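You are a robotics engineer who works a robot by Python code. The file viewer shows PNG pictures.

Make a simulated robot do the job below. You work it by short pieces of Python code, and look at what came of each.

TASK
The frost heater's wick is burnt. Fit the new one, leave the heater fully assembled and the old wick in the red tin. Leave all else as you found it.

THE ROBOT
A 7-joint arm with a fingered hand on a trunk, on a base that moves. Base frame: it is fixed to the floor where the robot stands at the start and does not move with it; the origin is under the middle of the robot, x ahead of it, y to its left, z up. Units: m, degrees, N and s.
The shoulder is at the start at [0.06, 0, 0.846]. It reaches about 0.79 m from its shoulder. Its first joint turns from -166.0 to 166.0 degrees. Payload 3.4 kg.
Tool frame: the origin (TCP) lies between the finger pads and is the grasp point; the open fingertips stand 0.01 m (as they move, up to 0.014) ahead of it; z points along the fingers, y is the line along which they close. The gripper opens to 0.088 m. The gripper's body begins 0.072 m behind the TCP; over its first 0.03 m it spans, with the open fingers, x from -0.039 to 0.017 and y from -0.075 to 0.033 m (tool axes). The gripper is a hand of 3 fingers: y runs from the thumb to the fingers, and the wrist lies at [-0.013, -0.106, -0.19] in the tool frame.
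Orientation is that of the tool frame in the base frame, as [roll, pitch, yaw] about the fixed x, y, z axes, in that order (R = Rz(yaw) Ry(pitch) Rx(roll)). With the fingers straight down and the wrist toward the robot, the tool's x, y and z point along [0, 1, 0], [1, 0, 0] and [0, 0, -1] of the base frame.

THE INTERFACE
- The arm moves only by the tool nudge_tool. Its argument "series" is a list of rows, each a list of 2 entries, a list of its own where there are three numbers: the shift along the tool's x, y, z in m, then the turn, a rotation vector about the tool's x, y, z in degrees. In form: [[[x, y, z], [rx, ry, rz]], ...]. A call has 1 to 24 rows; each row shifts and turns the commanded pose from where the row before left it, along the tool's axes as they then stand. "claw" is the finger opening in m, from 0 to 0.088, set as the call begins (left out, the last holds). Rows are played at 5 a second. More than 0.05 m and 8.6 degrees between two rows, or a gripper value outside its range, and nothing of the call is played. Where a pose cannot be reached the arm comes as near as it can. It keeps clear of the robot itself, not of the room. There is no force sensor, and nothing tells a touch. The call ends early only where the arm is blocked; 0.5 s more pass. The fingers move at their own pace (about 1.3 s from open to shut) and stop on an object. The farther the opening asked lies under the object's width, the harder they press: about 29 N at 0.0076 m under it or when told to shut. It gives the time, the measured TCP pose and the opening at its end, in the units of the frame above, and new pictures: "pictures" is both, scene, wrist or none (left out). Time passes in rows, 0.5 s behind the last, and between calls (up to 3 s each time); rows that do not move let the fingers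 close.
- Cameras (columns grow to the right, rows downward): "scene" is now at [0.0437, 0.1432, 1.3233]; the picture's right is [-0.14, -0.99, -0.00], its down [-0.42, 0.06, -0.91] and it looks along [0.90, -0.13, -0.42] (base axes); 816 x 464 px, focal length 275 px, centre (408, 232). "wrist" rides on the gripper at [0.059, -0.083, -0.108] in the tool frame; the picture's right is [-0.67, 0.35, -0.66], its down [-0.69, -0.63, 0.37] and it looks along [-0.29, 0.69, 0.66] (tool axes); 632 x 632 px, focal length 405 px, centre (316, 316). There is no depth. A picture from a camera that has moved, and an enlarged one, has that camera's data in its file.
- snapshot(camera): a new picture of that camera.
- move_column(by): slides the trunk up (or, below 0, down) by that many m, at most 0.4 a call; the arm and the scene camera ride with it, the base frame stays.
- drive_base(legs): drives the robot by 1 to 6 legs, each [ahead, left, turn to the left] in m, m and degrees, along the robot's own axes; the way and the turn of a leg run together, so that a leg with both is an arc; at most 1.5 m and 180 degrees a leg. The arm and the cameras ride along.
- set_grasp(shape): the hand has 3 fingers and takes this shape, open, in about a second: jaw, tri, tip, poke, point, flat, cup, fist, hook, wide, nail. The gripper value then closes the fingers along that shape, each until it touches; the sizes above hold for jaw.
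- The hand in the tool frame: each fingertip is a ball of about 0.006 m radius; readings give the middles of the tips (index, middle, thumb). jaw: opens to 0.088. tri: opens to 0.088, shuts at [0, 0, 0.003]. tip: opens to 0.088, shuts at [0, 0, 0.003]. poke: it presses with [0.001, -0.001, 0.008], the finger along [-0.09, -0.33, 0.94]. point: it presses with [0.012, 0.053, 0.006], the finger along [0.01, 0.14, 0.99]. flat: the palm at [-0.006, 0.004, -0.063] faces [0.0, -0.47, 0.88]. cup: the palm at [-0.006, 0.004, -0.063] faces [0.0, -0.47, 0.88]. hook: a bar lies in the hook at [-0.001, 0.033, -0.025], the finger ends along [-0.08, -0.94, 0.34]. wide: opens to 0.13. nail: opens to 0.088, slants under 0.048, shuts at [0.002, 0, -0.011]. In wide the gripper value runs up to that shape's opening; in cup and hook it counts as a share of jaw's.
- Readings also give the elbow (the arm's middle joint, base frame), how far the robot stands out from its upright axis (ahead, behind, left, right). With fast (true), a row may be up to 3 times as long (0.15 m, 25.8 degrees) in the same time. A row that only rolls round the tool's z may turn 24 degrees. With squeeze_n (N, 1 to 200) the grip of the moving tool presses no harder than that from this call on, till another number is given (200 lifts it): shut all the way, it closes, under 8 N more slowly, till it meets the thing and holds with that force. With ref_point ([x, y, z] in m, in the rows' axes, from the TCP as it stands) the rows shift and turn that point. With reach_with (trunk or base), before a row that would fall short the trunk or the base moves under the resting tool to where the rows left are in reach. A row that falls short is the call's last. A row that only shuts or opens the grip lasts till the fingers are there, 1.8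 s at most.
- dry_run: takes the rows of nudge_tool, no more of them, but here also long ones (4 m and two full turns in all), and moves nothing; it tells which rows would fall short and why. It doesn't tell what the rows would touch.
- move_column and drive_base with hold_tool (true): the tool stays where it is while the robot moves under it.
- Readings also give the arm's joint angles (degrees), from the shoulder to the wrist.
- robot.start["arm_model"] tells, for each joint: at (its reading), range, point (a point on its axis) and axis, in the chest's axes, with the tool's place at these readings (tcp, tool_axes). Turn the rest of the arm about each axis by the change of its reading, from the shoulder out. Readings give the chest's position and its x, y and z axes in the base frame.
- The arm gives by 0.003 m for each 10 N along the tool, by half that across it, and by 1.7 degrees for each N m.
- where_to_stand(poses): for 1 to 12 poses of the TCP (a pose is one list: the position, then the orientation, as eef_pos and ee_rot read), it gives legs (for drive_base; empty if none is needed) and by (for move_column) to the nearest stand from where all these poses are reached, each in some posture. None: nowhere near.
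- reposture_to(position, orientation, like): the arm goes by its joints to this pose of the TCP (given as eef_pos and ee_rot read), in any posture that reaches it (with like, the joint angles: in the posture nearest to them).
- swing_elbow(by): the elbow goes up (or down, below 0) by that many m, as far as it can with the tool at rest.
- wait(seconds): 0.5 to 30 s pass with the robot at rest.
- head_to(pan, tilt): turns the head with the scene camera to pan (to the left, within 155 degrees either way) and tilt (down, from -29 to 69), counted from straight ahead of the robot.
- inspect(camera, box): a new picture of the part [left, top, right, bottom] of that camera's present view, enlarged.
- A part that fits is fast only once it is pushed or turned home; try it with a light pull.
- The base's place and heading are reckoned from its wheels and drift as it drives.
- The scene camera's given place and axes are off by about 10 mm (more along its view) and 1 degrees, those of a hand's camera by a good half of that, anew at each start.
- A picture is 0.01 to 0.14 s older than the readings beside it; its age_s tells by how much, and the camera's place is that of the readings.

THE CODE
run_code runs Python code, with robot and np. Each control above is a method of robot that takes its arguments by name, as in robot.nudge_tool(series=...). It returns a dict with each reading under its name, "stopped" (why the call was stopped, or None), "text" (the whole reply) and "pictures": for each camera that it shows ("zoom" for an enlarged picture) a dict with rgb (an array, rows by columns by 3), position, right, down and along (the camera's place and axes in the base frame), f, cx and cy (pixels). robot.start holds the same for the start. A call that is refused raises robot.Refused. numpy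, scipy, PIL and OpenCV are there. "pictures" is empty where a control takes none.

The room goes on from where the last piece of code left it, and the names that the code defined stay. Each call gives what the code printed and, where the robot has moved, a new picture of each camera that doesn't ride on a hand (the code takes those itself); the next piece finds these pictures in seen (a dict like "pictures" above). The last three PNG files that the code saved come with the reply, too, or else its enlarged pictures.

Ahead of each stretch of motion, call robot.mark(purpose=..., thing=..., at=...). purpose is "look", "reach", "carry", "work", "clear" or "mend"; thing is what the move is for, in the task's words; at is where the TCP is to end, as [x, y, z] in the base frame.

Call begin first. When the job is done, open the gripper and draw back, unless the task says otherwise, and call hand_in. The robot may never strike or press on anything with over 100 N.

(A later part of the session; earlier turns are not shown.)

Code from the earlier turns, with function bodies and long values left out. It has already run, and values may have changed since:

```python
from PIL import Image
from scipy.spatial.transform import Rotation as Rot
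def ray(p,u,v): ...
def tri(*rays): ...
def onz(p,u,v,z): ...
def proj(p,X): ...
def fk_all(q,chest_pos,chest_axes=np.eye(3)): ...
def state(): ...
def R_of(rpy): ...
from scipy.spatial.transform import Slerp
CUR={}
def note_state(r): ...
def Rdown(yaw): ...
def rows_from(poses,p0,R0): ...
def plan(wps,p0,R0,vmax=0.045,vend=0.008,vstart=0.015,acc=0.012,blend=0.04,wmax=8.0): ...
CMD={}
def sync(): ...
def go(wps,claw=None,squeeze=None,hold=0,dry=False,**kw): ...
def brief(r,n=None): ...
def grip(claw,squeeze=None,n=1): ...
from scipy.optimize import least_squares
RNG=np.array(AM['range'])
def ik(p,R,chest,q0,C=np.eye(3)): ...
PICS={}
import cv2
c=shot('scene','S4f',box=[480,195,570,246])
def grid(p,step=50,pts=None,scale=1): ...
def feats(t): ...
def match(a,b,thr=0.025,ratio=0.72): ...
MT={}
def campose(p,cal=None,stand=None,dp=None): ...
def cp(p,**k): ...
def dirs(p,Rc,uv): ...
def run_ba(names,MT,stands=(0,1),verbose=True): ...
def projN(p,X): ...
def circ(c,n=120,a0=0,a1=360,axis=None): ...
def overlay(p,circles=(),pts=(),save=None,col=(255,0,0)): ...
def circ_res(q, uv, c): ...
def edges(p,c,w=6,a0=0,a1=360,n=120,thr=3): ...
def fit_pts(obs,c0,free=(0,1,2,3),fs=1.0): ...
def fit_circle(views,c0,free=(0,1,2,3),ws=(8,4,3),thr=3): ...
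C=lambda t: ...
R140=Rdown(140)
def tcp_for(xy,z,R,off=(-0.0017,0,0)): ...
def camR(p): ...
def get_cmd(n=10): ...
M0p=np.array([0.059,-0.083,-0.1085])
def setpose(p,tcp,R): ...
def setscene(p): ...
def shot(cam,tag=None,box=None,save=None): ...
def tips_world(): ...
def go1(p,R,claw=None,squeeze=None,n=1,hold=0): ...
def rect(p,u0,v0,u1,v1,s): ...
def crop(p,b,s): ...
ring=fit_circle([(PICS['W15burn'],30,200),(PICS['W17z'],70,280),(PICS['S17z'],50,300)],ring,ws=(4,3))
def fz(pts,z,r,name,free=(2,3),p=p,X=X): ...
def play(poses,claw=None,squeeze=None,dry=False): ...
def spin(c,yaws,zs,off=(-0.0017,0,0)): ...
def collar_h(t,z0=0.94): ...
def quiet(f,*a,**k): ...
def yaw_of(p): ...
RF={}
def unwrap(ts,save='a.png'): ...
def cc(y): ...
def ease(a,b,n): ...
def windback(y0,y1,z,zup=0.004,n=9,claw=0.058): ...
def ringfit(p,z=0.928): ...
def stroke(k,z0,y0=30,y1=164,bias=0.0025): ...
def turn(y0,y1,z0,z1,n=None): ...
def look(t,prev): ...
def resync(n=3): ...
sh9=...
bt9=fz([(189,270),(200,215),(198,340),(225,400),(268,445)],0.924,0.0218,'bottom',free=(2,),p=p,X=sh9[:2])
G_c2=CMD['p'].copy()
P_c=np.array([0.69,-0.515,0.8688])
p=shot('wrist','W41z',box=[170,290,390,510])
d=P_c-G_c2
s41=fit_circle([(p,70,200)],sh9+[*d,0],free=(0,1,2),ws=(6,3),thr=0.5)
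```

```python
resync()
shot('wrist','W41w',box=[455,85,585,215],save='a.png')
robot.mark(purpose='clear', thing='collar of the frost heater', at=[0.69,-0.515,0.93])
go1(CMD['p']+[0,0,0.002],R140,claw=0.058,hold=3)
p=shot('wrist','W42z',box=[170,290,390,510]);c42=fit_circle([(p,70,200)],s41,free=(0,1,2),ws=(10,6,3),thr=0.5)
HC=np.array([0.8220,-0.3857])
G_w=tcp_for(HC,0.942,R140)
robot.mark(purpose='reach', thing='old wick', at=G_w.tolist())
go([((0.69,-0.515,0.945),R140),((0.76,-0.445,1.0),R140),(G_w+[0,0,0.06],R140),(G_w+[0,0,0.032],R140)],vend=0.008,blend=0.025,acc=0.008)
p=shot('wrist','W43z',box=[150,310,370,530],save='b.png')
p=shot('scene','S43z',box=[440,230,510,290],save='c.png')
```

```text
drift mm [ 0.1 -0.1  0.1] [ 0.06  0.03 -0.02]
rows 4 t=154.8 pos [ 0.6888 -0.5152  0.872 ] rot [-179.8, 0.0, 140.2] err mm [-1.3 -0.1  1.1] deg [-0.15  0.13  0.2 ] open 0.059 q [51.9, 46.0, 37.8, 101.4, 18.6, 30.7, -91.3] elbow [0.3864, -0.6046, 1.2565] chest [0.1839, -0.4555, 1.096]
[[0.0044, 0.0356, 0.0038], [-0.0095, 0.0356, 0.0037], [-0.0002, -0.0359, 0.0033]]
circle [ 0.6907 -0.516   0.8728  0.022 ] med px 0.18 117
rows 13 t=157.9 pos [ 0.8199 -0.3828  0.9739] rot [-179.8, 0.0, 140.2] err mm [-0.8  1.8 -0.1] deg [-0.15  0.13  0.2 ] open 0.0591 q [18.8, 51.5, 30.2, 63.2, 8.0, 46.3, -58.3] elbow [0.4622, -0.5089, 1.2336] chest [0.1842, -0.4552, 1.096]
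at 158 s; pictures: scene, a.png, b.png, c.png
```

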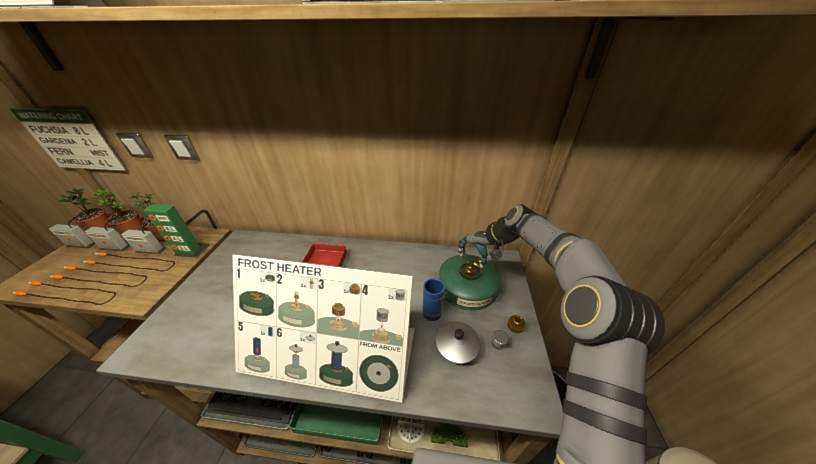

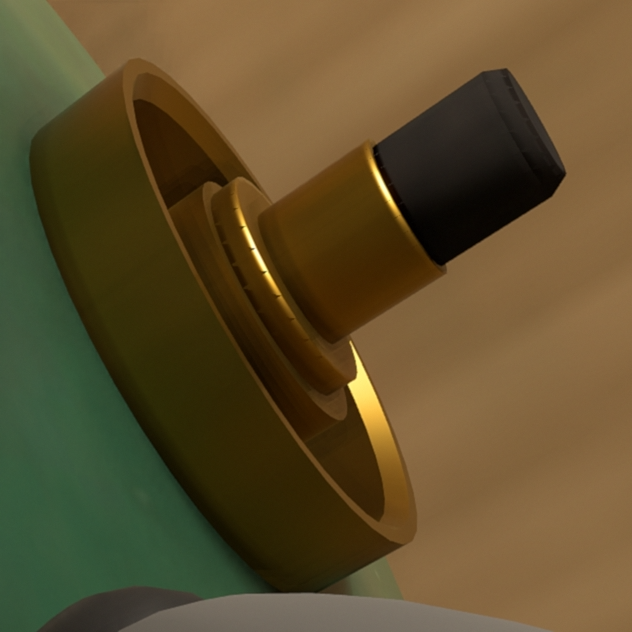

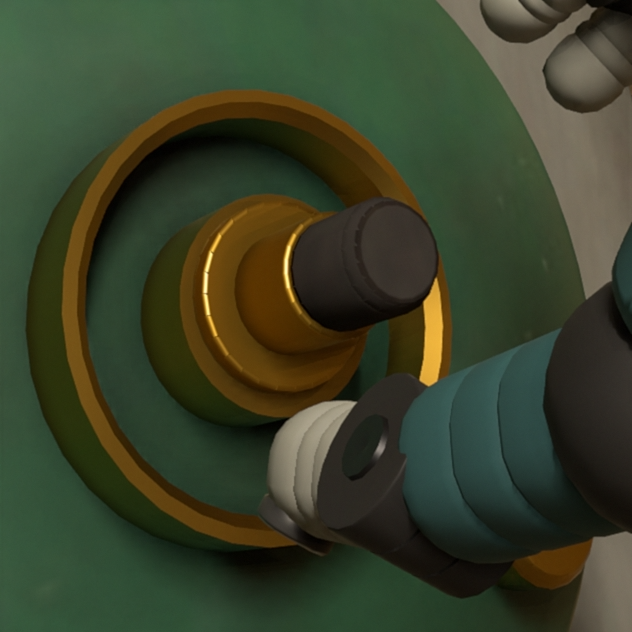

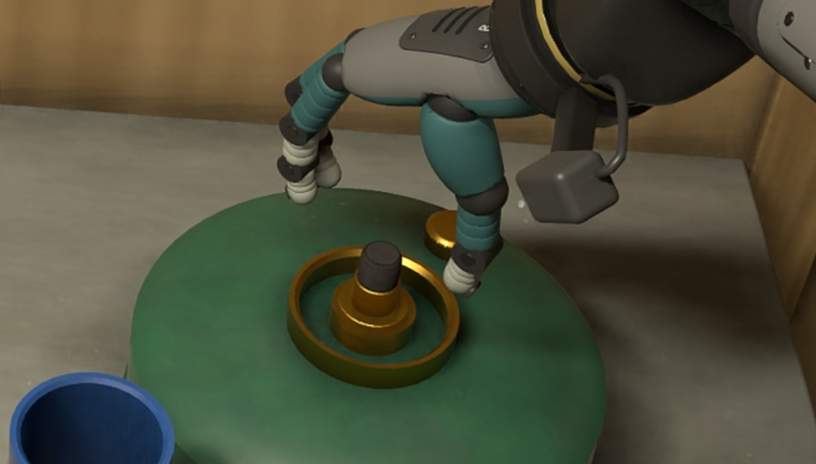

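```python
p=PICS['W43z']
r43,e,n=fit_pts([(p,[(62,290),(75,210),(120,140),(180,100),(240,90),(320,110),(385,160),(452,320),(75,390),(120,480),(200,535),(270,548)])],ring,free=(0,1,2),fs=2)
r43=fit_circle([p],r43,free=(0,1,2),ws=(4,3));X=r43[:2]
neck=fz([(180,300),(187,255),(215,212),(190,350),(230,400),(290,417)],0.926,0.0165,'neck top',p=p,X=X)
flange=fz([(204,290),(215,240),(250,205),(285,199),(218,345),(255,380),(300,389)],0.929,0.0135,'flange top',p=p,X=X)
sl0=fz([(236,290),(243,255),(250,330),(290,351)],0.929,0.009,'sleeve foot',p=p,X=X)
sl1=fz([(285,265),(295,228),(320,213),(293,300),(320,325)],0.943,0.009,'sleeve top',p=p,X=X)
wt=fz([(361,245),(370,213),(390,203),(420,215),(438,255),(428,288),(400,299),(372,280)],0.957,0.007,'tip',p=p,X=X)
overlay(p,[r43,neck,flange,sl0,sl1,wt],save='a.png')
Image.fromarray(PICS['W15wick']['rgb']).save('b.png')
print('new wick top',tri(ray(cp(PICS['W15']),306,149),ray(cp(PICS['W4tray']),407,233),ray(cp(PICS['W8']),416,110),ray(cp(PICS['W5']),49,98),ray(cp(PICS['W11']),70,20)))
```

```text
circle [ 0.8229 -0.387   0.9267  0.0333] med px 0.22 103
neck top [ 0.8229 -0.387   0.9268  0.0165] 0.42
flange top [ 0.8229 -0.387   0.9305  0.0147] 1.27
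sleeve foot [ 0.8229 -0.387   0.9335  0.0112] 1.65
sleeve top [ 0.8229 -0.387   0.9434  0.0097] 1.38
tip [ 0.8229 -0.387   0.9564  0.0066] 3.16
new wick top (array([ 0.7581, -0.1186,  0.916 ]), [0.0013627090401275035, 0.0022273033940130413, 0.0012803924603151553, 0.0003593421027676042, 0.001729307443864764])
at 158 s; pictures: a.png, b.png
```

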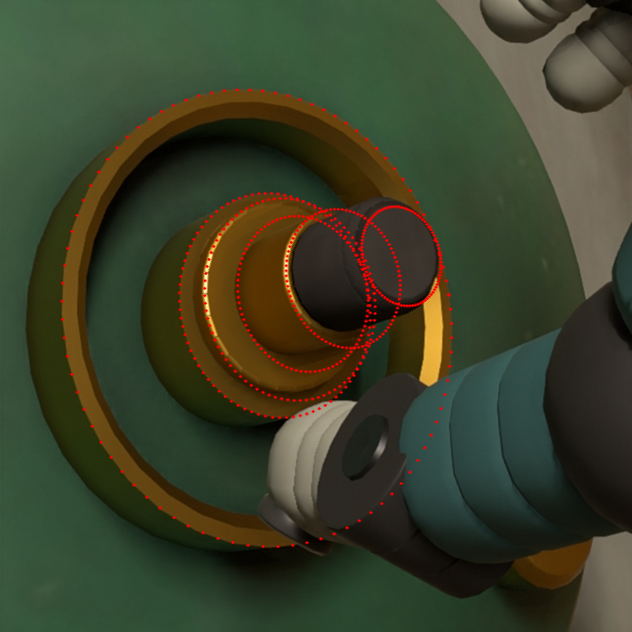

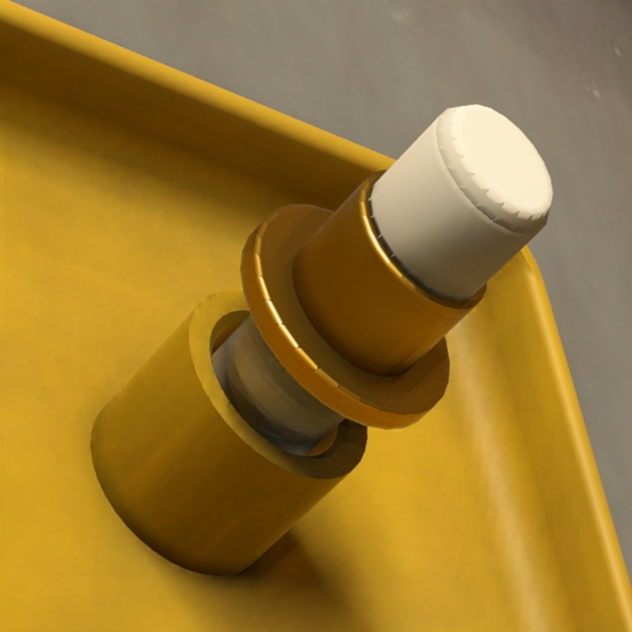

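```python
im=Image.new('RGB',(1440,960))
im.paste(crop(PICS['W4'],(150,20,270,140),4),(0,0));im.paste(crop(PICS['W7'],(90,0,210,120),4),(480,0));im.paste(crop(PICS['W12'],(95,0,215,120),4),(960,0))
im.paste(crop(PICS['W15'],(260,5,380,125),4),(0,480))
p=shot('scene','Stin',box=[285,232,365,277]);im.paste(Image.fromarray(p['rgb']),(480,480));im.save('a.png')
```

```text
at 158 s; pictures: a.png
```

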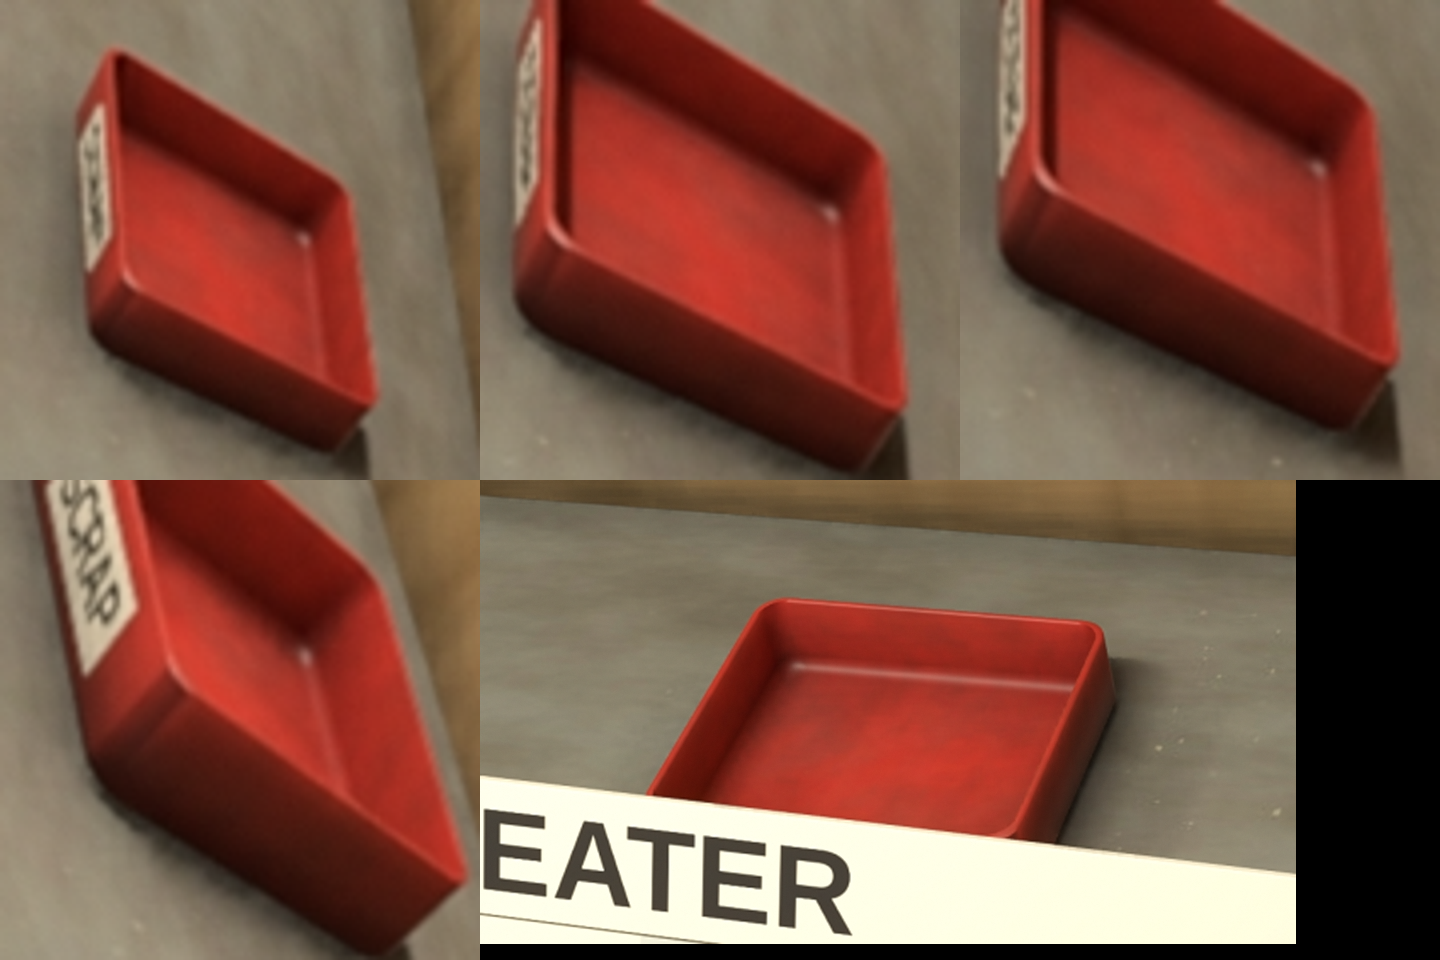

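```python
FRc=tri(ray(C('W4'),150+378/4,20+403/4),ray(C('W7'),90+428/4,408/4),ray(C('W15'),260+468/4,5+398/4),ray(C('Stin'),623,143));print(FRc)
FLc=tri(ray(C('W4'),150+348/4,20+187/4),ray(C('W7'),90+400/4,145/4),ray(C('W15'),260+380/4,5+97/4),ray(C('Stin'),288,118));print(FLc)
NRc=tri(ray(C('W4'),150+123/4,20+287/4),ray(C('W7'),90+70/4,238/4),ray(C('W15'),260+172/4,5+200/4));print(NRc)
print(onz(C('W4'),150+112/4,20+47/4,NRc[0][2]))
# card top edge re-measured
print('card TR',tri(ray(C('S3'),412,275.5),ray(C('W1'),263,113),ray(C('S0'),534.5,196.5)))
print('card TL',tri(ray(C('S3'),232.5,254.5),ray(C('S1'),197,217),ray(C('S0'),353,205)))
# arm silhouette in present scene view
q=np.array(CUR['r']['joint angles']);pts,t,Rt=fk_all(q,np.array(CUR['r']['chest position']),CUR['r']['chest axes']);print(pts,t)
p=shot('scene','Sarm',box=[440,180,700,380]);im=overlay(p,[],pts[2:]);qq=cp(p)
for k in np.linspace(0,1,5):
    X=pts[4]+(pts[5]-pts[4])*k;u=projN(qq,X)[0];rr=qq['f']*0.04/((X-qq['position'])@qq['along']);cv2.circle(im,(int(u[0]),int(u[1])),int(rr),(255,0,0),1)
Image.fromarray(im).save('a.png')
```

```text
(array([0.9227, 0.052 , 0.8865]), [0.0033745744790961082, 0.002280275724287329, 0.00142050852324108, 0.0008786653241017039])
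(array([0.9213, 0.1762, 0.8859]), [0.0035732165158835452, 0.00276926321855152, 0.0007940699931911439, 0.00020935476831316247])
(array([0.8171, 0.0501, 0.8833]), [0.0018678427061059552, 0.0016633097094467543, 0.0002580794020780566])
[0.8192 0.1841 0.8833]
card TR (array([ 0.6031, -0.2299,  1.115 ]), [0.001142598862102238, 0.0012416576657819226, 0.00036938204120077724])
card TL (array([0.6148, 0.1888, 1.1152]), [0.00034829984098791705, 0.0008975019017104914, 0.0007556911668342577])
[[ 0.2448 -0.4551  0.9428]
 [ 0.2449 -0.4551  1.0963]
 [ 0.3029 -0.4747  1.1449]
 [ 0.4611 -0.51    1.235 ]
 [ 0.5661 -0.5067  1.2323]
 [ 0.7632 -0.4734  1.1638]
 [ 0.7901 -0.4413  1.1077]] [ 0.8211 -0.3845  0.9736]
at 158 s; pictures: a.png
```

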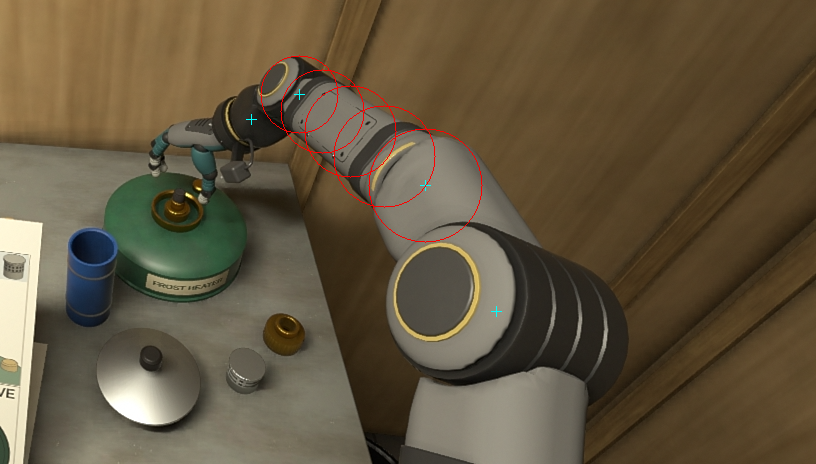

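```python
CT0=np.array([0.603,-0.231,1.116]);CT1=np.array([0.614,0.188,1.116])
CE=np.vstack([np.linspace(CT0,CT1,85),np.linspace(CT0,[0.4525,-0.2286,0.8585],40),np.linspace(CT1,[0.463,0.19,0.8585],40)])
def clear(pts,tcp,R):
    segs=[(pts[2],pts[3],0.05,0.05),(pts[3],pts[4],0.05,0.043),(pts[4],pts[5],0.042,0.036),(pts[5],pts[6],0.04,0.04),(pts[6],tcp+R@np.array([-0.01,-0.03,-0.08]),0.04,0.04),(tcp+R@M0p,tcp+R@M0p+1e-4,0.025,0.025)]
    out=[]
    for a,b,ra,rb in segs:
        k=np.linspace(0,1,20)[:,None];P=a+(b-a)*k;r=ra+(rb-ra)*k[:,0]
        out.append((np.linalg.norm(P[:,None]-CE[None],axis=2).min(1)-r).min())
    return min(out)
def Rt_(yaw,tilt): return Rdown(yaw)@Rot.from_rotvec([np.radians(tilt),0,0]).as_matrix()
def ik_up(p,R,chest,q0=np.array([0,45,0,70,0,25,0.]),swiv=0.0):
    def f(q):
        pts,t,Rt=fk_all(q,chest)
        w=pts[5]-pts[1];w/=np.linalg.norm(w);up=np.array([0,0,1.])-w*w[2];up/=np.linalg.norm(up);rt=np.cross(w,up)
        e=pts[3]-pts[1];sw=np.degrees(np.arctan2(e@rt,e@up))
        return np.r_[(t-p)*1000,np.degrees(Rot.from_matrix(Rt@R.T).as_rotvec())*5,(sw-swiv)*0.3]
    s=least_squares(f,q0,bounds=(RNG[:,0],RNG[:,1]));pts,t,Rt=fk_all(s.x,chest)
    return s.x,np.linalg.norm(s.fun[:6]),pts
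print((Rt_(90,15)@np.array([-0.013,-0.106,-0.19])),(Rt_(90,-15)@np.array([-0.013,-0.106,-0.19])))
for bx,by,cz in [(0.185,0.08,1.116),(0.2,0.08,1.116),(0.2,-0.05,1.116),(0.185,0.08,1.096)]:
  for tl in (0,-15,-25):
    for tz in (0.905,0.925):
        P=np.array([0.848,0.095,tz]);yaw=90+np.degrees(np.arctan2(P[1]-by,P[0]-bx-0.06));R=Rt_(yaw,tl)
        q,e,pts=ik_up(P,R,np.array([bx,by,cz]));print(bx,by,cz,'tilt',tl,'z',tz,'err',round(e,1),'q4',round(q[3]),'clear',round(clear(pts,P,R),3))
```

```text
[-0.0532 -0.013   0.211 ] [-0.1516 -0.013   0.1561]
0.185 0.08 1.116 tilt 0 z 0.905 err 0.0 q4 74 clear 0.021
0.185 0.08 1.116 tilt 0 z 0.925 err 0.0 q4 75 clear 0.033
0.185 0.08 1.116 tilt -15 z 0.905 err 0.0 q4 90 clear -0.013
0.185 0.08 1.116 tilt -15 z 0.925 err 0.0 q4 90 clear -0.002
0.185 0.08 1.116 tilt -25 z 0.905 err 0.0 q4 96 clear -0.035
0.185 0.08 1.116 tilt -25 z 0.925 err 0.0 q4 97 clear -0.03
0.2 0.08 1.116 tilt 0 z 0.905 err 0.0 q4 80 clear 0.027
0.2 0.08 1.116 tilt 0 z 0.925 err 0.0 q4 80 clear 0.038
0.2 0.08 1.116 tilt -15 z 0.905 err 0.0 q4 94 clear -0.009
0.2 0.08 1.116 tilt -15 z 0.925 err 0.0 q4 95 clear 0.001
0.2 0.08 1.116 tilt -25 z 0.905 err 0.0 q4 100 clear -0.033
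0.2 0.08 1.116 tilt -25 z 0.925 err 0.0 q4 101 clear -0.026
0.2 -0.05 1.116 tilt 0 z 0.905 err 0.0 q4 73 clear 0.026
0.2 -0.05 1.116 tilt 0 z 0.925 err 0.0 q4 74 clear 0.037
0.2 -0.05 1.116 tilt -15 z 0.905 err 0.0 q4 89 clear -0.006
0.2 -0.05 1.116 tilt -15 z 0.925 err 0.0 q4 90 clear 0.004
0.2 -0.05 1.116 tilt -25 z 0.905 err 0.0 q4 95 clear -0.03
0.2 -0.05 1.116 tilt -25 z 0.925 err 0.0 q4 96 clear -0.021
0.185 0.08 1.096 tilt 0 z 0.905 err 0.0 q4 75 clear 0.016
0.185 0.08 1.096 tilt 0 z 0.925 err 0.0 q4 74 clear 0.029
0.185 0.08 1.096 tilt -15 z 0.905 err 0.0 q4 90 clear -0.017
0.185 0.08 1.096 tilt -15 z 0.925 err 0.0 q4 91 clear -0.006
0.185 0.08 1.096 tilt -25 z 0.905 err 0.0 q4 97 clear -0.034
0.185 0.08 1.096 tilt -25 z 0.925 err 0.0 q4 98 clear -0.033
at 158 s; pictures: none, as the robot has not moved
```

```python
for by in (-0.12,-0.04,0.06):
  for tl in (0,10,18,25):
    P=np.array([0.852,0.09,0.908]);yaw=90+np.degrees(np.arctan2(P[1]-by,P[0]-0.255));R=Rt_(yaw,tl);o=[]
    for sw in (0,20,40):
        q,e,pts=ik_up(P,R,np.array([0.195,by,1.116]),swiv=sw);o.append((round(e,1),round(q[3]),round(q[5]),round(clear(pts,P,R),3)))
    print(by,'yaw',round(yaw),'tilt',tl,o)
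print('new wick')
for yaw in (140,150,160,170):
    P=np.array([0.758,-0.119,0.90]);R=Rdown(yaw);o=[]
    for sw in (0,20,40):
        q,e,pts=ik_up(P,R,np.array([0.185,-0.455,1.116]),swiv=sw);o.append((round(e,1),round(q[3]),round(clear(pts,P,R),3)))
    print(yaw,o)
def swivel(q):
    pts,t,Rt=fk_all(np.array(q),np.zeros(3));w=pts[5]-pts[1];w/=np.linalg.norm(w);up=np.array([0,0,1.])-w*w[2];up/=np.linalg.norm(up);rt=np.cross(w,up);e=pts[3]-pts[1];return round(np.degrees(np.arctan2(e@rt,e@up)))
print([swivel(q) for q in ([18.8, 51.5, 30.2, 63.2, 8.0, 46.3, -58.3],[12.8, 31.0, 30.0, 102.0, 22.0, 22.7, -58.6],[-10.5, 41.3, -6.5, 82.1, 8.4, 20.1, -4.8],[4.2, 42.9, 10.1, 80.0, 10.9, 22.2, -27.5])])
```

```text
-0.12 yaw 109 tilt 0 [(np.float64(0.0), 61, 23, np.float64(0.021)), (np.float64(0.0), 61, 26, np.float64(0.021)), (np.float64(0.0), 61, 33, np.float64(0.013))]
-0.12 yaw 109 tilt 10 [(np.float64(0.0), 39, 45, np.float64(0.016)), (np.float64(0.0), 39, 46, np.float64(0.014)), (np.float64(0.0), 39, 50, np.float64(0.005))]
-0.12 yaw 109 tilt 18 [(np.float64(12.0), 14, 64, np.float64(-0.02)), (np.float64(12.0), 14, 64, np.float64(-0.02)), (np.float64(12.0), 14, 65, np.float64(-0.022))]
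-0.12 yaw 109 tilt 25 [(np.float64(33.0), 14, 68, np.float64(-0.015)), (np.float64(33.0), 14, 69, np.float64(-0.018)), (np.float64(33.0), 14, 70, np.float64(-0.02))]
-0.04 yaw 102 tilt 0 [(np.float64(0.0), 71, 19, np.float64(0.026)), (np.float64(0.0), 71, 22, np.float64(0.026)), (np.float64(0.0), 71, 31, np.float64(0.016))]
-0.04 yaw 102 tilt 10 [(np.float64(0.0), 55, 38, np.float64(0.033)), (np.float64(0.0), 55, 40, np.float64(0.031)), (np.float64(0.0), 55, 45, np.float64(0.021))]
-0.04 yaw 102 tilt 18 [(np.float64(0.0), 32, 57, np.float64(0.012)), (np.float64(0.0), 32, 58, np.float64(0.008)), (np.float64(0.0), 32, 61, np.float64(-0.001))]
-0.04 yaw 102 tilt 25 [(np.float64(15.5), 14, 71, np.float64(-0.02)), (np.float64(15.5), 14, 71, np.float64(-0.02)), (np.float64(15.5), 14, 72, np.float64(-0.022))]
0.06 yaw 93 tilt 0 [(np.float64(0.0), 77, 16, np.float64(0.028)), (np.float64(0.0), 77, 20, np.float64(0.025)), (np.float64(0.0), 77, 30, np.float64(0.014))]
0.06 yaw 93 tilt 10 [(np.float64(0.0), 62, 35, np.float64(0.039)), (np.float64(0.0), 62, 37, np.float64(0.035)), (np.float64(0.0), 62, 43, np.float64(0.023))]
0.06 yaw 93 tilt 18 [(np.float64(0.0), 44, 51, np.float64(0.031)), (np.float64(0.0), 44, 53, np.float64(0.028)), (np.float64(0.0), 44, 57, np.float64(0.016))]
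0.06 yaw 93 tilt 25 [(np.float64(5.0), 14, 73, np.float64(-0.02)), (np.float64(5.0), 14, 73, np.float64(-0.02)), (np.float64(5.0), 14, 73, np.float64(-0.022))]
new wick
140 [(np.float64(0.0), 66, np.float64(0.001)), (np.float64(0.0), 66, np.float64(0.012)), (np.float64(0.0), 66, np.float64(0.021))]
150 [(np.float64(0.0), 61, np.float64(0.011)), (np.float64(0.0), 61, np.float64(0.023)), (np.float64(0.0), 61, np.float64(0.034))]
160 [(np.float64(0.0), 54, np.float64(0.019)), (np.float64(0.0), 54, np.float64(0.033)), (np.float64(0.0), 54, np.float64(0.043))]
170 [(np.float64(0.0), 43, np.float64(0.024)), (np.float64(0.0), 43, np.float64(0.037)), (np.float64(0.0), 43, np.float64(0.048))]
[23, 15, -4, 7]
at 158 s; pictures: none, as the robot has not moved
```

```python
print(tri(ray(C('W0'),150,445),ray(C('W1'),122,460)), 'right leg foot')
print(tri(ray(C('W0'),215,413),ray(C('W1'),165,432)), 'tray corner')
print(tri(ray(C('S0'),163,391),ray(C('S1'),104,447),ray(C('S2'),121,349),ray(C('S3'),98,370)),'bench FL')
P3=[]
for (a,b),m in MT.items():
    for ua,ub,X in m:
        ra,rb=ray(C(a),*ua),ray(C(b),*ub)
        if ra[1]@rb[1]<0.985:
            X,e=tri(ra,rb)
            if e[0]<0.0015 and X[2]<0.8 and -0.7<X[1]<0.6: P3.append(X)
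P3=np.array(P3);print(P3[np.argsort(P3[:,0])[:25]])
crop(PICS['S2'],(100,330,580,464),2.8).save('a.png');crop(PICS['S1'],(90,230,490,464),3).save('b.png')
```

```text
(array([ 0.4752, -0.5737, -0.0156]), [0.004790799134939087, 0.004790799134938856]) right leg foot
(array([ 0.4595, -0.5413,  0.4154]), [0.00302615823371063, 0.003026158233710512]) tray corner
(array([0.427 , 0.55  , 0.8458]), [0.0010483512616019312, 0.002082779371093497, 0.0022446675724966925, 0.0011040551412654183]) bench FL
[[ 0.3947 -0.2219  0.7255]
 [ 0.4141 -0.2045  0.512 ]
 [ 0.4424  0.5022  0.4453]
 [ 0.4431  0.5029  0.4427]
 [ 0.4471 -0.3681  0.4356]
 [ 0.4489  0.4963  0.4414]
 [ 0.4492 -0.436   0.4324]
 [ 0.4492 -0.1134  0.4357]
 [ 0.4495 -0.5396  0.4197]
 [ 0.45   -0.5306  0.4411]
 [ 0.4506 -0.1146  0.4322]
 [ 0.4518 -0.5451  0.6463]
 [ 0.453  -0.5348  0.4339]
 [ 0.4545 -0.5353  0.0915]
 [ 0.4547 -0.5348  0.4285]
 [ 0.4614 -0.1512  0.4148]
 [ 0.4628 -0.1753  0.4534]
 [ 0.4641 -0.4412  0.4012]
 [ 0.4675 -0.1377  0.4641]
 [ 0.4759 -0.4751  0.4575]
 [ 0.483  -0.218   0.4389]
 [ 0.4837 -0.4479  0.3611]
 [ 0.4844 -0.2159  0.4356]
 [ 0.4876 -0.1028  0.3559]
 [ 0.4877 -0.0347  0.1197]]
at 158 s; pictures: a.png, b.png
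```

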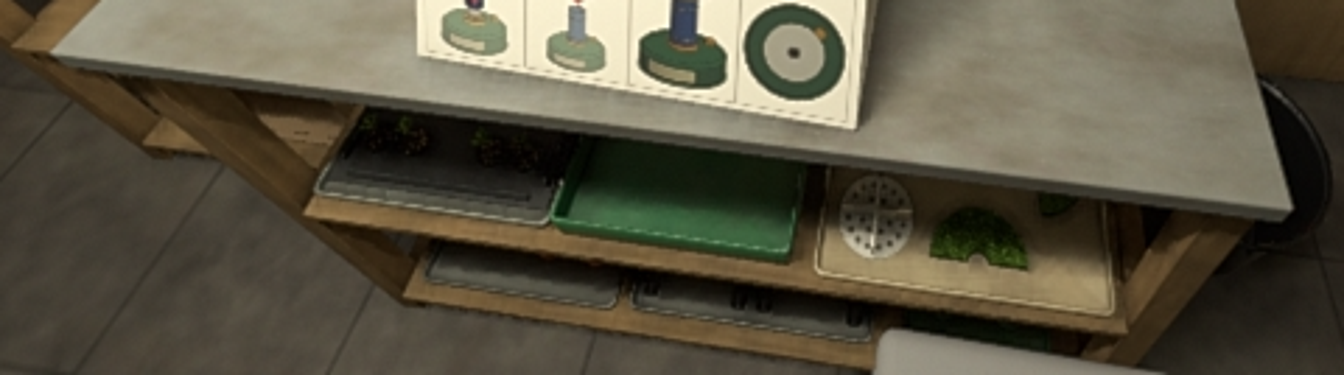

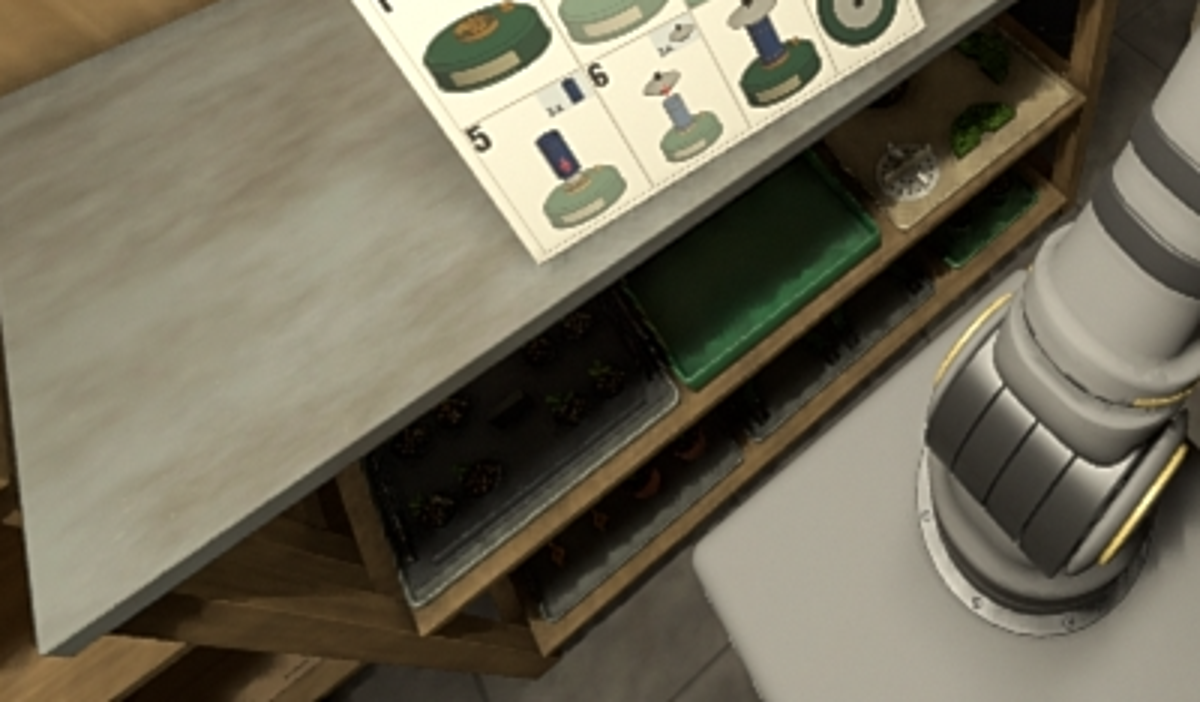

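```python
G_w=tcp_for((0.8225,-0.3865),0.9415,R140)
go([(G_w,R140)],claw=0.04,vstart=0.01,vend=0.005,acc=0.005)
p=shot('wrist','W44z',box=[170,290,390,510]);r44=ringfit(p,0.927);print(r44)
grip(0.006,squeeze=18,n=1)
shot('wrist','W45z',box=[170,290,390,510],save='a.png')
robot.mark(purpose='carry', thing='old wick', at=[0.85,0.09,0.912])
go([(G_w+[0,0,0.018],R140)],vstart=0.004,acc=0.002,vend=0.006)
print(CUR['r']['fingertips'])
shot('wrist','W46z',box=[170,290,390,510],save='b.png');p=shot('scene','S46z',box=[440,230,510,290],save='c.png')
```

```text
rows 5 t=159.5 pos [ 0.8222 -0.3857  0.9413] rot [-179.7, 0.0, 140.2] err mm [ 1.  -0.3 -0.2] deg [-0.23  0.19  0.2 ] open 0.0396 q [19.1, 54.7, 30.1, 64.3, 8.0, 42.8, -60.4] elbow [0.4684, -0.5137, 1.2245] chest [0.1842, -0.4552, 1.096]
[ 0.8222 -0.3863  0.927   0.0333]
rows 1 t=160.8 pos [ 0.8221 -0.3857  0.9411] rot [-179.7, 0.0, 140.2] err mm [ 0.9 -0.3 -0.4] deg [-0.23  0.19  0.2 ] open 0.0145 q [19.1, 54.7, 30.2, 64.3, 8.0, 42.8, -60.4] elbow [0.4684, -0.5137, 1.2245] chest [0.1842, -0.4552, 1.096]
[[0.0056, 0.0105, 0.0028], [-0.0087, 0.0114, 0.0023], [0.0003, -0.0123, 0.0007]]
rows 4 t=162.2 pos [ 0.8194 -0.3837  0.9578] rot [-180.0, 0.1, 140.1] err mm [-1.8  1.7 -1.7] deg [-0.06 -0.08  0.1 ] open 0.0139 q [19.1, 52.7, 30.3, 64.3, 8.1, 44.3, -59.4] elbow [0.4654, -0.5126, 1.2302] chest [0.1843, -0.4551, 1.096]
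[[0.0056, 0.0105, 0.0028], [-0.0087, 0.0114, 0.0023], [0.0003, -0.0123, 0.0007]]
at 162 s; pictures: scene, a.png, b.png, c.png
```

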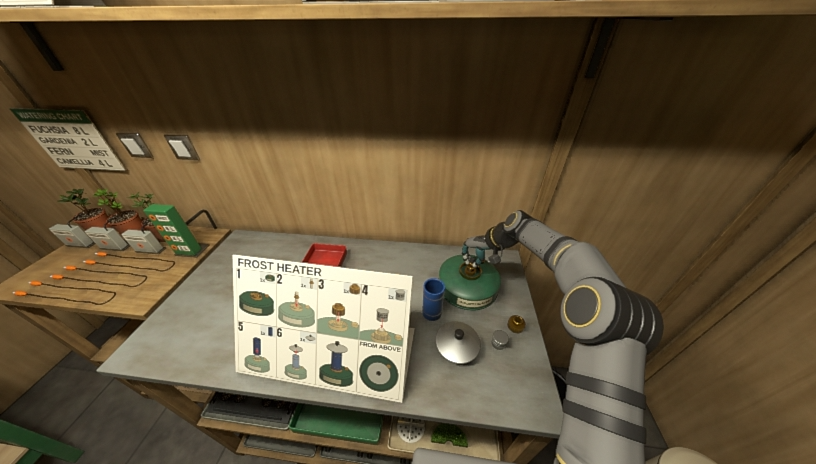

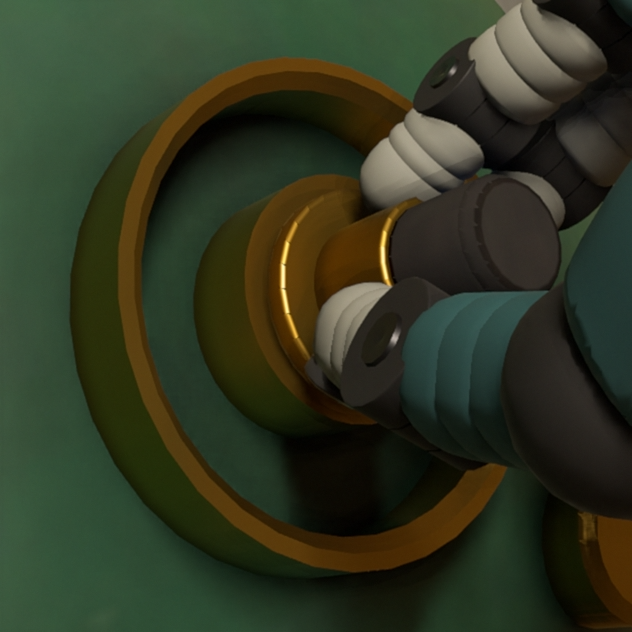

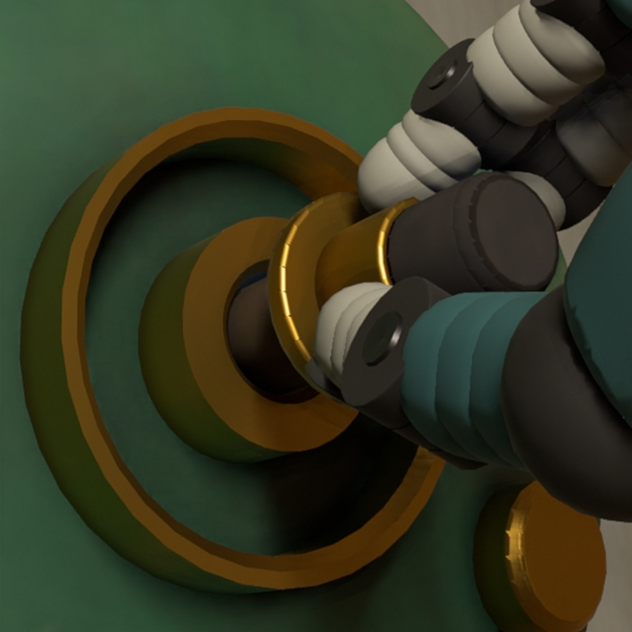

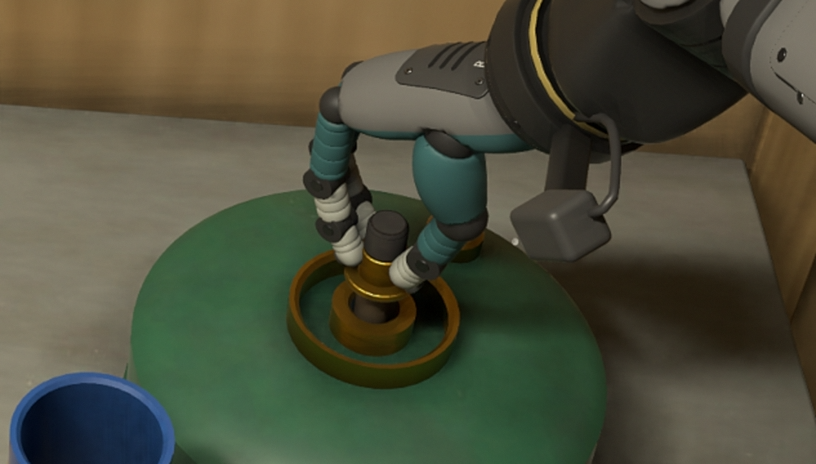

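```python
go([(G_w+[0,0,0.05],R140)],vstart=0.008,acc=0.003,vend=0.012)
shot('wrist','W47z',box=[150,290,390,530],save='a.png');p=shot('scene','S47z',box=[440,230,510,290],save='c.png')
TRV=np.array([0.84,-0.39,1.012]);Rtrv=Rt_(96,5)
go([(TRV,Rtrv)],dry=True)
go([(TRV,Rtrv)])
print(CUR['r']['fingertips'])
def myclear():
    r=CUR['r'];pts,t,Rt=fk_all(np.array(r['joint angles']),np.array(r['chest position']),r['chest axes']);return clear(pts,t,Rt),pts
print(myclear())
shot('wrist','W48z',box=[150,290,390,530],save='b.png');
```

```text
rows 4 t=163.5 pos [ 0.8205 -0.3852  0.9915] rot [-179.9, 0.1, 140.1] err mm [-0.7  0.2  0. ] deg [-0.14 -0.01  0.1 ] open 0.0138 q [18.6, 50.2, 30.1, 62.1, 8.0, 48.4, -57.3] elbow [0.4578, -0.5074, 1.241] chest [0.1842, -0.4552, 1.096]
6 rows
every row is in reach
fingertips at the last pose, as now bent (base frame): [[0.848, -0.384, 1.008], [0.851, -0.397, 1.008], [0.827, -0.391, 1.012]]
Traceback (most recent call last):
  File "code76", line 6, in <module>
    go([(TRV,Rtrv)])
    ~~^^^^^^^^^^^^^^
  File "code10", line 54, in go
    r=robot.nudge_tool(**a);note_state(r)
Refused: row 6 steps farther than a row can; nothing moved
at 163 s; pictures: scene, a.png, c.png
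```

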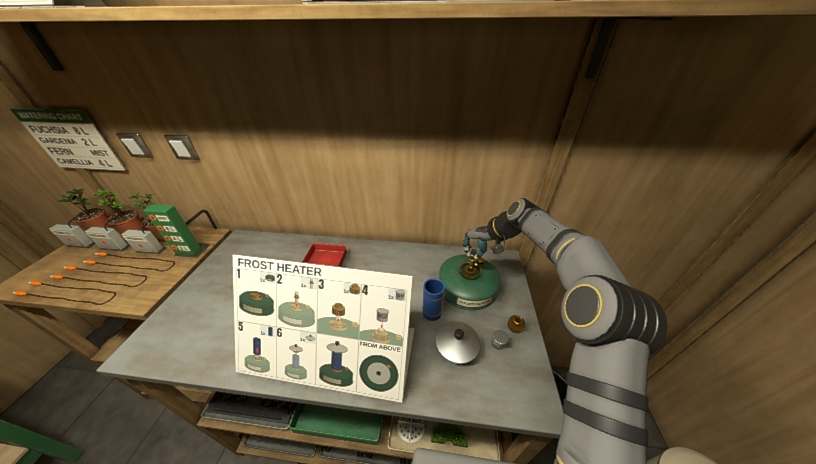

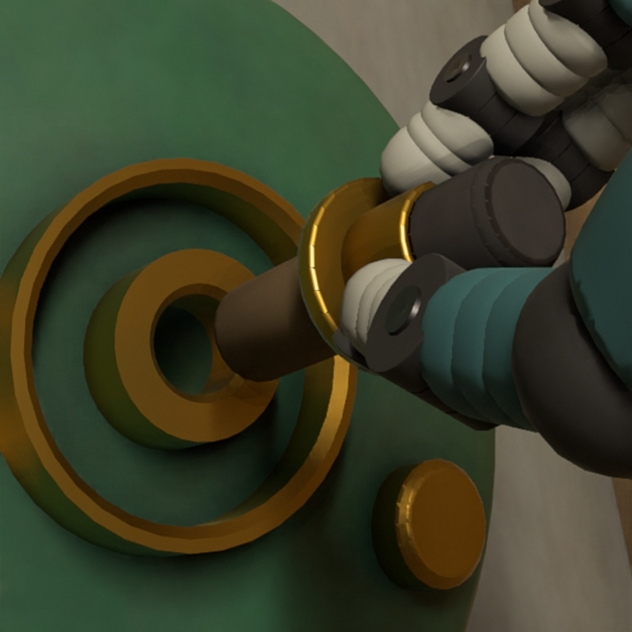

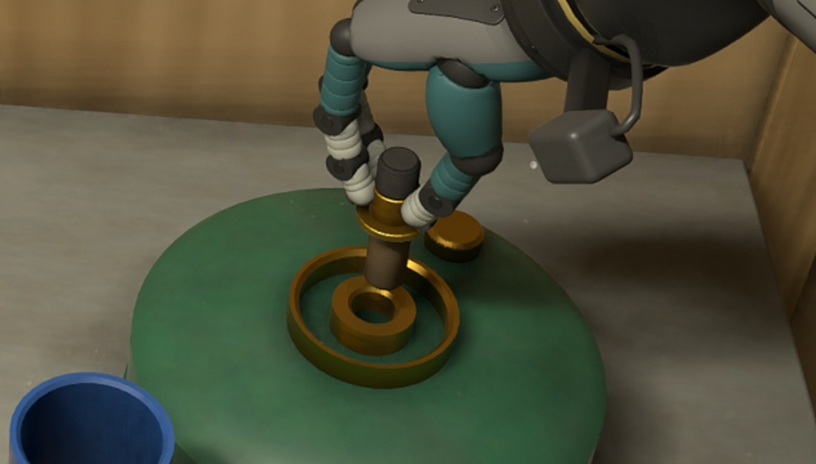

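```python
_plan=plan
def plan(wps,p0,R0,**kw):
    wm=kw.pop('wmax',8.0)
    for k in range(12):
        out=_plan(wps,p0,R0,wmax=wm,**kw);rows=rows_from(out,p0,R0)
        if max(np.linalg.norm(b) for a,b in rows)<8.5 and max(np.linalg.norm(a) for a,b in rows)<0.0495: return out
        wm*=0.93
    raise RuntimeError
p=PICS['W47z'];r47=ringfit(p,0.927);print(r47)
hole=fz([(150,335),(160,305),(190,286),(215,284),(160,372),(190,397),(215,402)],0.927,0.01,'hole',p=p,X=r47[:2])
stem=fz([(215,325),(220,300),(222,357),(245,378),(268,380)],0.944,0.0075,'stem end',p=p,X=r47[:2])
go([(TRV,Rtrv)])
print(CUR['r']['fingertips'])
def myclear():
    r=CUR['r'];pts,t,Rt=fk_all(np.array(r['joint angles']),np.array(r['chest position']),r['chest axes']);return clear(pts,t,Rt),pts
c,pts=myclear();print(c,pts)
print([round(clear(pts+[-0.01,dy,0.02],CUR['p']+[-0.01,dy,0.02],CUR['R']),3) for dy in np.arange(0,0.5,0.08)])
shot('wrist','W48z',box=[150,290,390,530],save='b.png');
```

```text
[ 0.8231 -0.3867  0.928   0.0333]
hole [ 0.8231 -0.3867  0.9285  0.0102] 1.49
stem end [ 0.8231 -0.3867  0.9468  0.0096] 2.72
Traceback (most recent call last):
  File "code77", line 13, in <module>
    go([(TRV,Rtrv)])
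    ~~^^^^^^^^^^^^^^
  File "code10", line 43, in go
    poses=plan(wps,CMD['p'],CMD['R'],**kw)
  File "code77", line 9, in plan
    raise RuntimeError
RuntimeError
at 163 s; pictures: none, as the robot has not moved
```

```python
def plan(wps,p0,R0,vmax=0.045,vend=0.008,vstart=0.015,acc=0.012,blend=0.04,wmax=8.2):
    P=[np.array(p0,float)]+[np.array(w[0],float) for w in wps];Rs=[R0]
    for w in wps: Rs.append(Rs[-1] if w[1] is None else w[1])
    L=[max(np.linalg.norm(P[i+1]-P[i]),np.degrees(Rot.from_matrix(Rs[i].T@Rs[i+1]).magnitude())/wmax*vmax,1e-6) for i in range(len(P)-1)]
    cum=np.r_[0,np.cumsum(L)];sl=Slerp(cum,Rot.from_matrix(Rs))
    def lin(s): return np.array([np.interp(s,cum,[p[k] for p in P]) for k in range(3)])
    def pos(s):
        for i in range(1,len(P)-1):
            b=min(blend,L[i-1]*0.45,L[i]*0.45)
            if abs(s-cum[i])<b:
                t=(s-cum[i]+b)/(2*b);return (1-t)**2*lin(cum[i]-b)+2*t*(1-t)*P[i]+t*t*lin(cum[i]+b)
        return lin(s)
    T=cum[-1];s=0;ss=[]
    while s<T-1e-9:
        s+=min(vmax,np.sqrt(vstart**2+2*acc*s),max(vend,np.sqrt(vend**2+acc**2+2*acc*max(T-s-vend,0))-acc));ss.append(s)
    ss=np.array(ss)*T/ss[-1]
    return [(pos(min(s,T)),sl(min(s,T)).as_matrix()) for s in ss]
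go([(TRV,Rtrv)],vstart=0.03,vend=0.025,acc=0.02)
print(CUR['r']['fingertips'])
def myclear():
    r=CUR['r'];pts,t,Rt=fk_all(np.array(r['joint angles']),np.array(r['chest position']),r['chest axes']);return clear(pts,t,Rt),pts
c,pts=myclear();print(c,pts)
print([round(clear(pts+[-0.01,dy,0.02],CUR['p']+[-0.01,dy,0.02],CUR['R']),3) for dy in np.arange(0,0.5,0.08)])
shot('wrist','W48z',box=[150,290,390,530],save='b.png');
```

```text
rows 7 t=165.4 pos [ 0.8402 -0.3895  1.0112] rot [-175.2, 0.0, 96.0] err mm [ 0.2  0.5 -0.8] deg [ 0.02 -0.2   0.  ] open 0.0143 q [-3.2, 42.9, 2.7, 63.4, -1.7, 41.5, -0.3] elbow [0.4441, -0.4425, 1.264] chest [0.1842, -0.4551, 1.096]
[[0.0056, 0.0105, 0.0028], [-0.0087, 0.0114, 0.0023], [-0.0011, -0.013, 0.0006]]
0.16723850806961157 [[ 0.2448 -0.455   0.9428]
 [ 0.245  -0.455   1.0963]
 [ 0.2981 -0.4519  1.1534]
 [ 0.4471 -0.4417  1.2635]
 [ 0.5516 -0.4322  1.2685]
 [ 0.7533 -0.4119  1.209 ]
 [ 0.7904 -0.408   1.1498]]
[np.float64(0.16), np.float64(0.128), np.float64(0.112), np.float64(0.109), np.float64(0.108), np.float64(0.108), np.float64(0.107)]
at 165 s; pictures: scene, b.png
```

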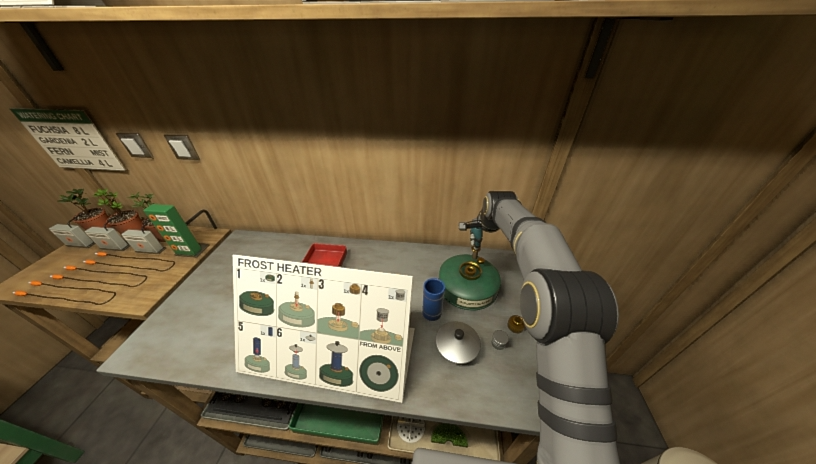

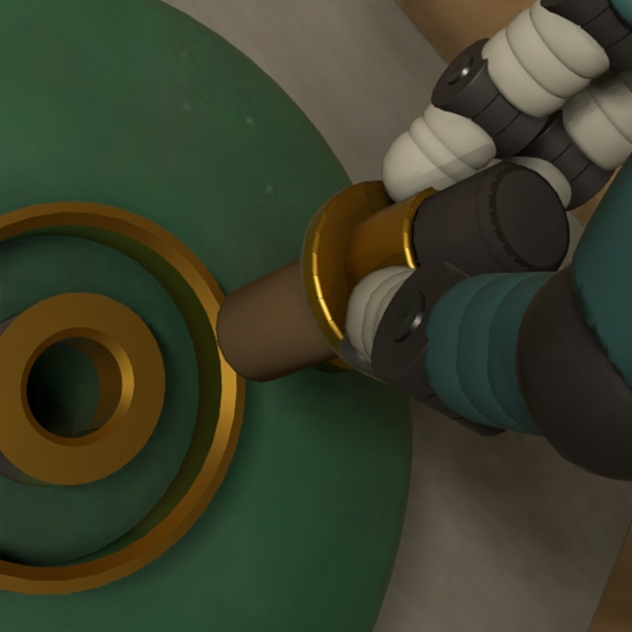

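```python
robot.mark(purpose='carry', thing='old wick to the red tin', at=[0.85,0.10,0.912])
r=robot.move_column(by=0.02);note_state(r);print(r['chest position'],r['stopped'])
r=robot.drive_base(legs=[[-0.010,0.49,0]]);note_state(r);print(r['text']);CUR['stand']=3
resync()
shot('wrist','W49',save='wrist.png');shot('scene','S49')
print(myclear())
```

```text
[0.1844, -0.4542, 1.1151] None
time_s: 169.3
eef_pos: [0.8281, 0.0979, 1.0331]
ee_rot: [-175.3, 0.0, 96.0]
opening: 0.0147
shape: jaw
fingertips: [[0.0056, 0.0105, 0.0028], [-0.0092, 0.0109, 0.0018], [0.0001, -0.013, 0.0007]]
joint angles: [-3.5, 42.8, 2.2, 63.2, -1.1, 41.7, -0.7]
elbow: [0.4347, 0.0453, 1.2832]
trunk travel left (down, up): [-0.588, 0.002]
robot x, y, heading: [0.1718, 0.0333, 0.0]
stands out: [0.705, 0.266, 0.259, 0.26]
chest position: [0.173, 0.0329, 1.1149]
chest axes: [[1.0, 0.0017, 0.0], [-0.0017, 1.0, -0.0001], [0.0, 0.0001, 1.0]]
head pan, tilt: [8.1, 37.9]
drift mm [-11.4 488.   20. ] [ 0.08 -0.26  0.05]
(np.float64(0.10713506560347585), array([[0.2336, 0.0331, 0.9617],
       [0.2338, 0.0331, 1.1152],
       [0.2868, 0.0364, 1.1725],
       [0.4355, 0.0471, 1.2828],
       [0.54  , 0.0565, 1.2883],
       [0.7421, 0.0765, 1.2299],
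       [0.7792, 0.0805, 1.1707]]))
at 169 s; pictures: scene, wrist.png
```

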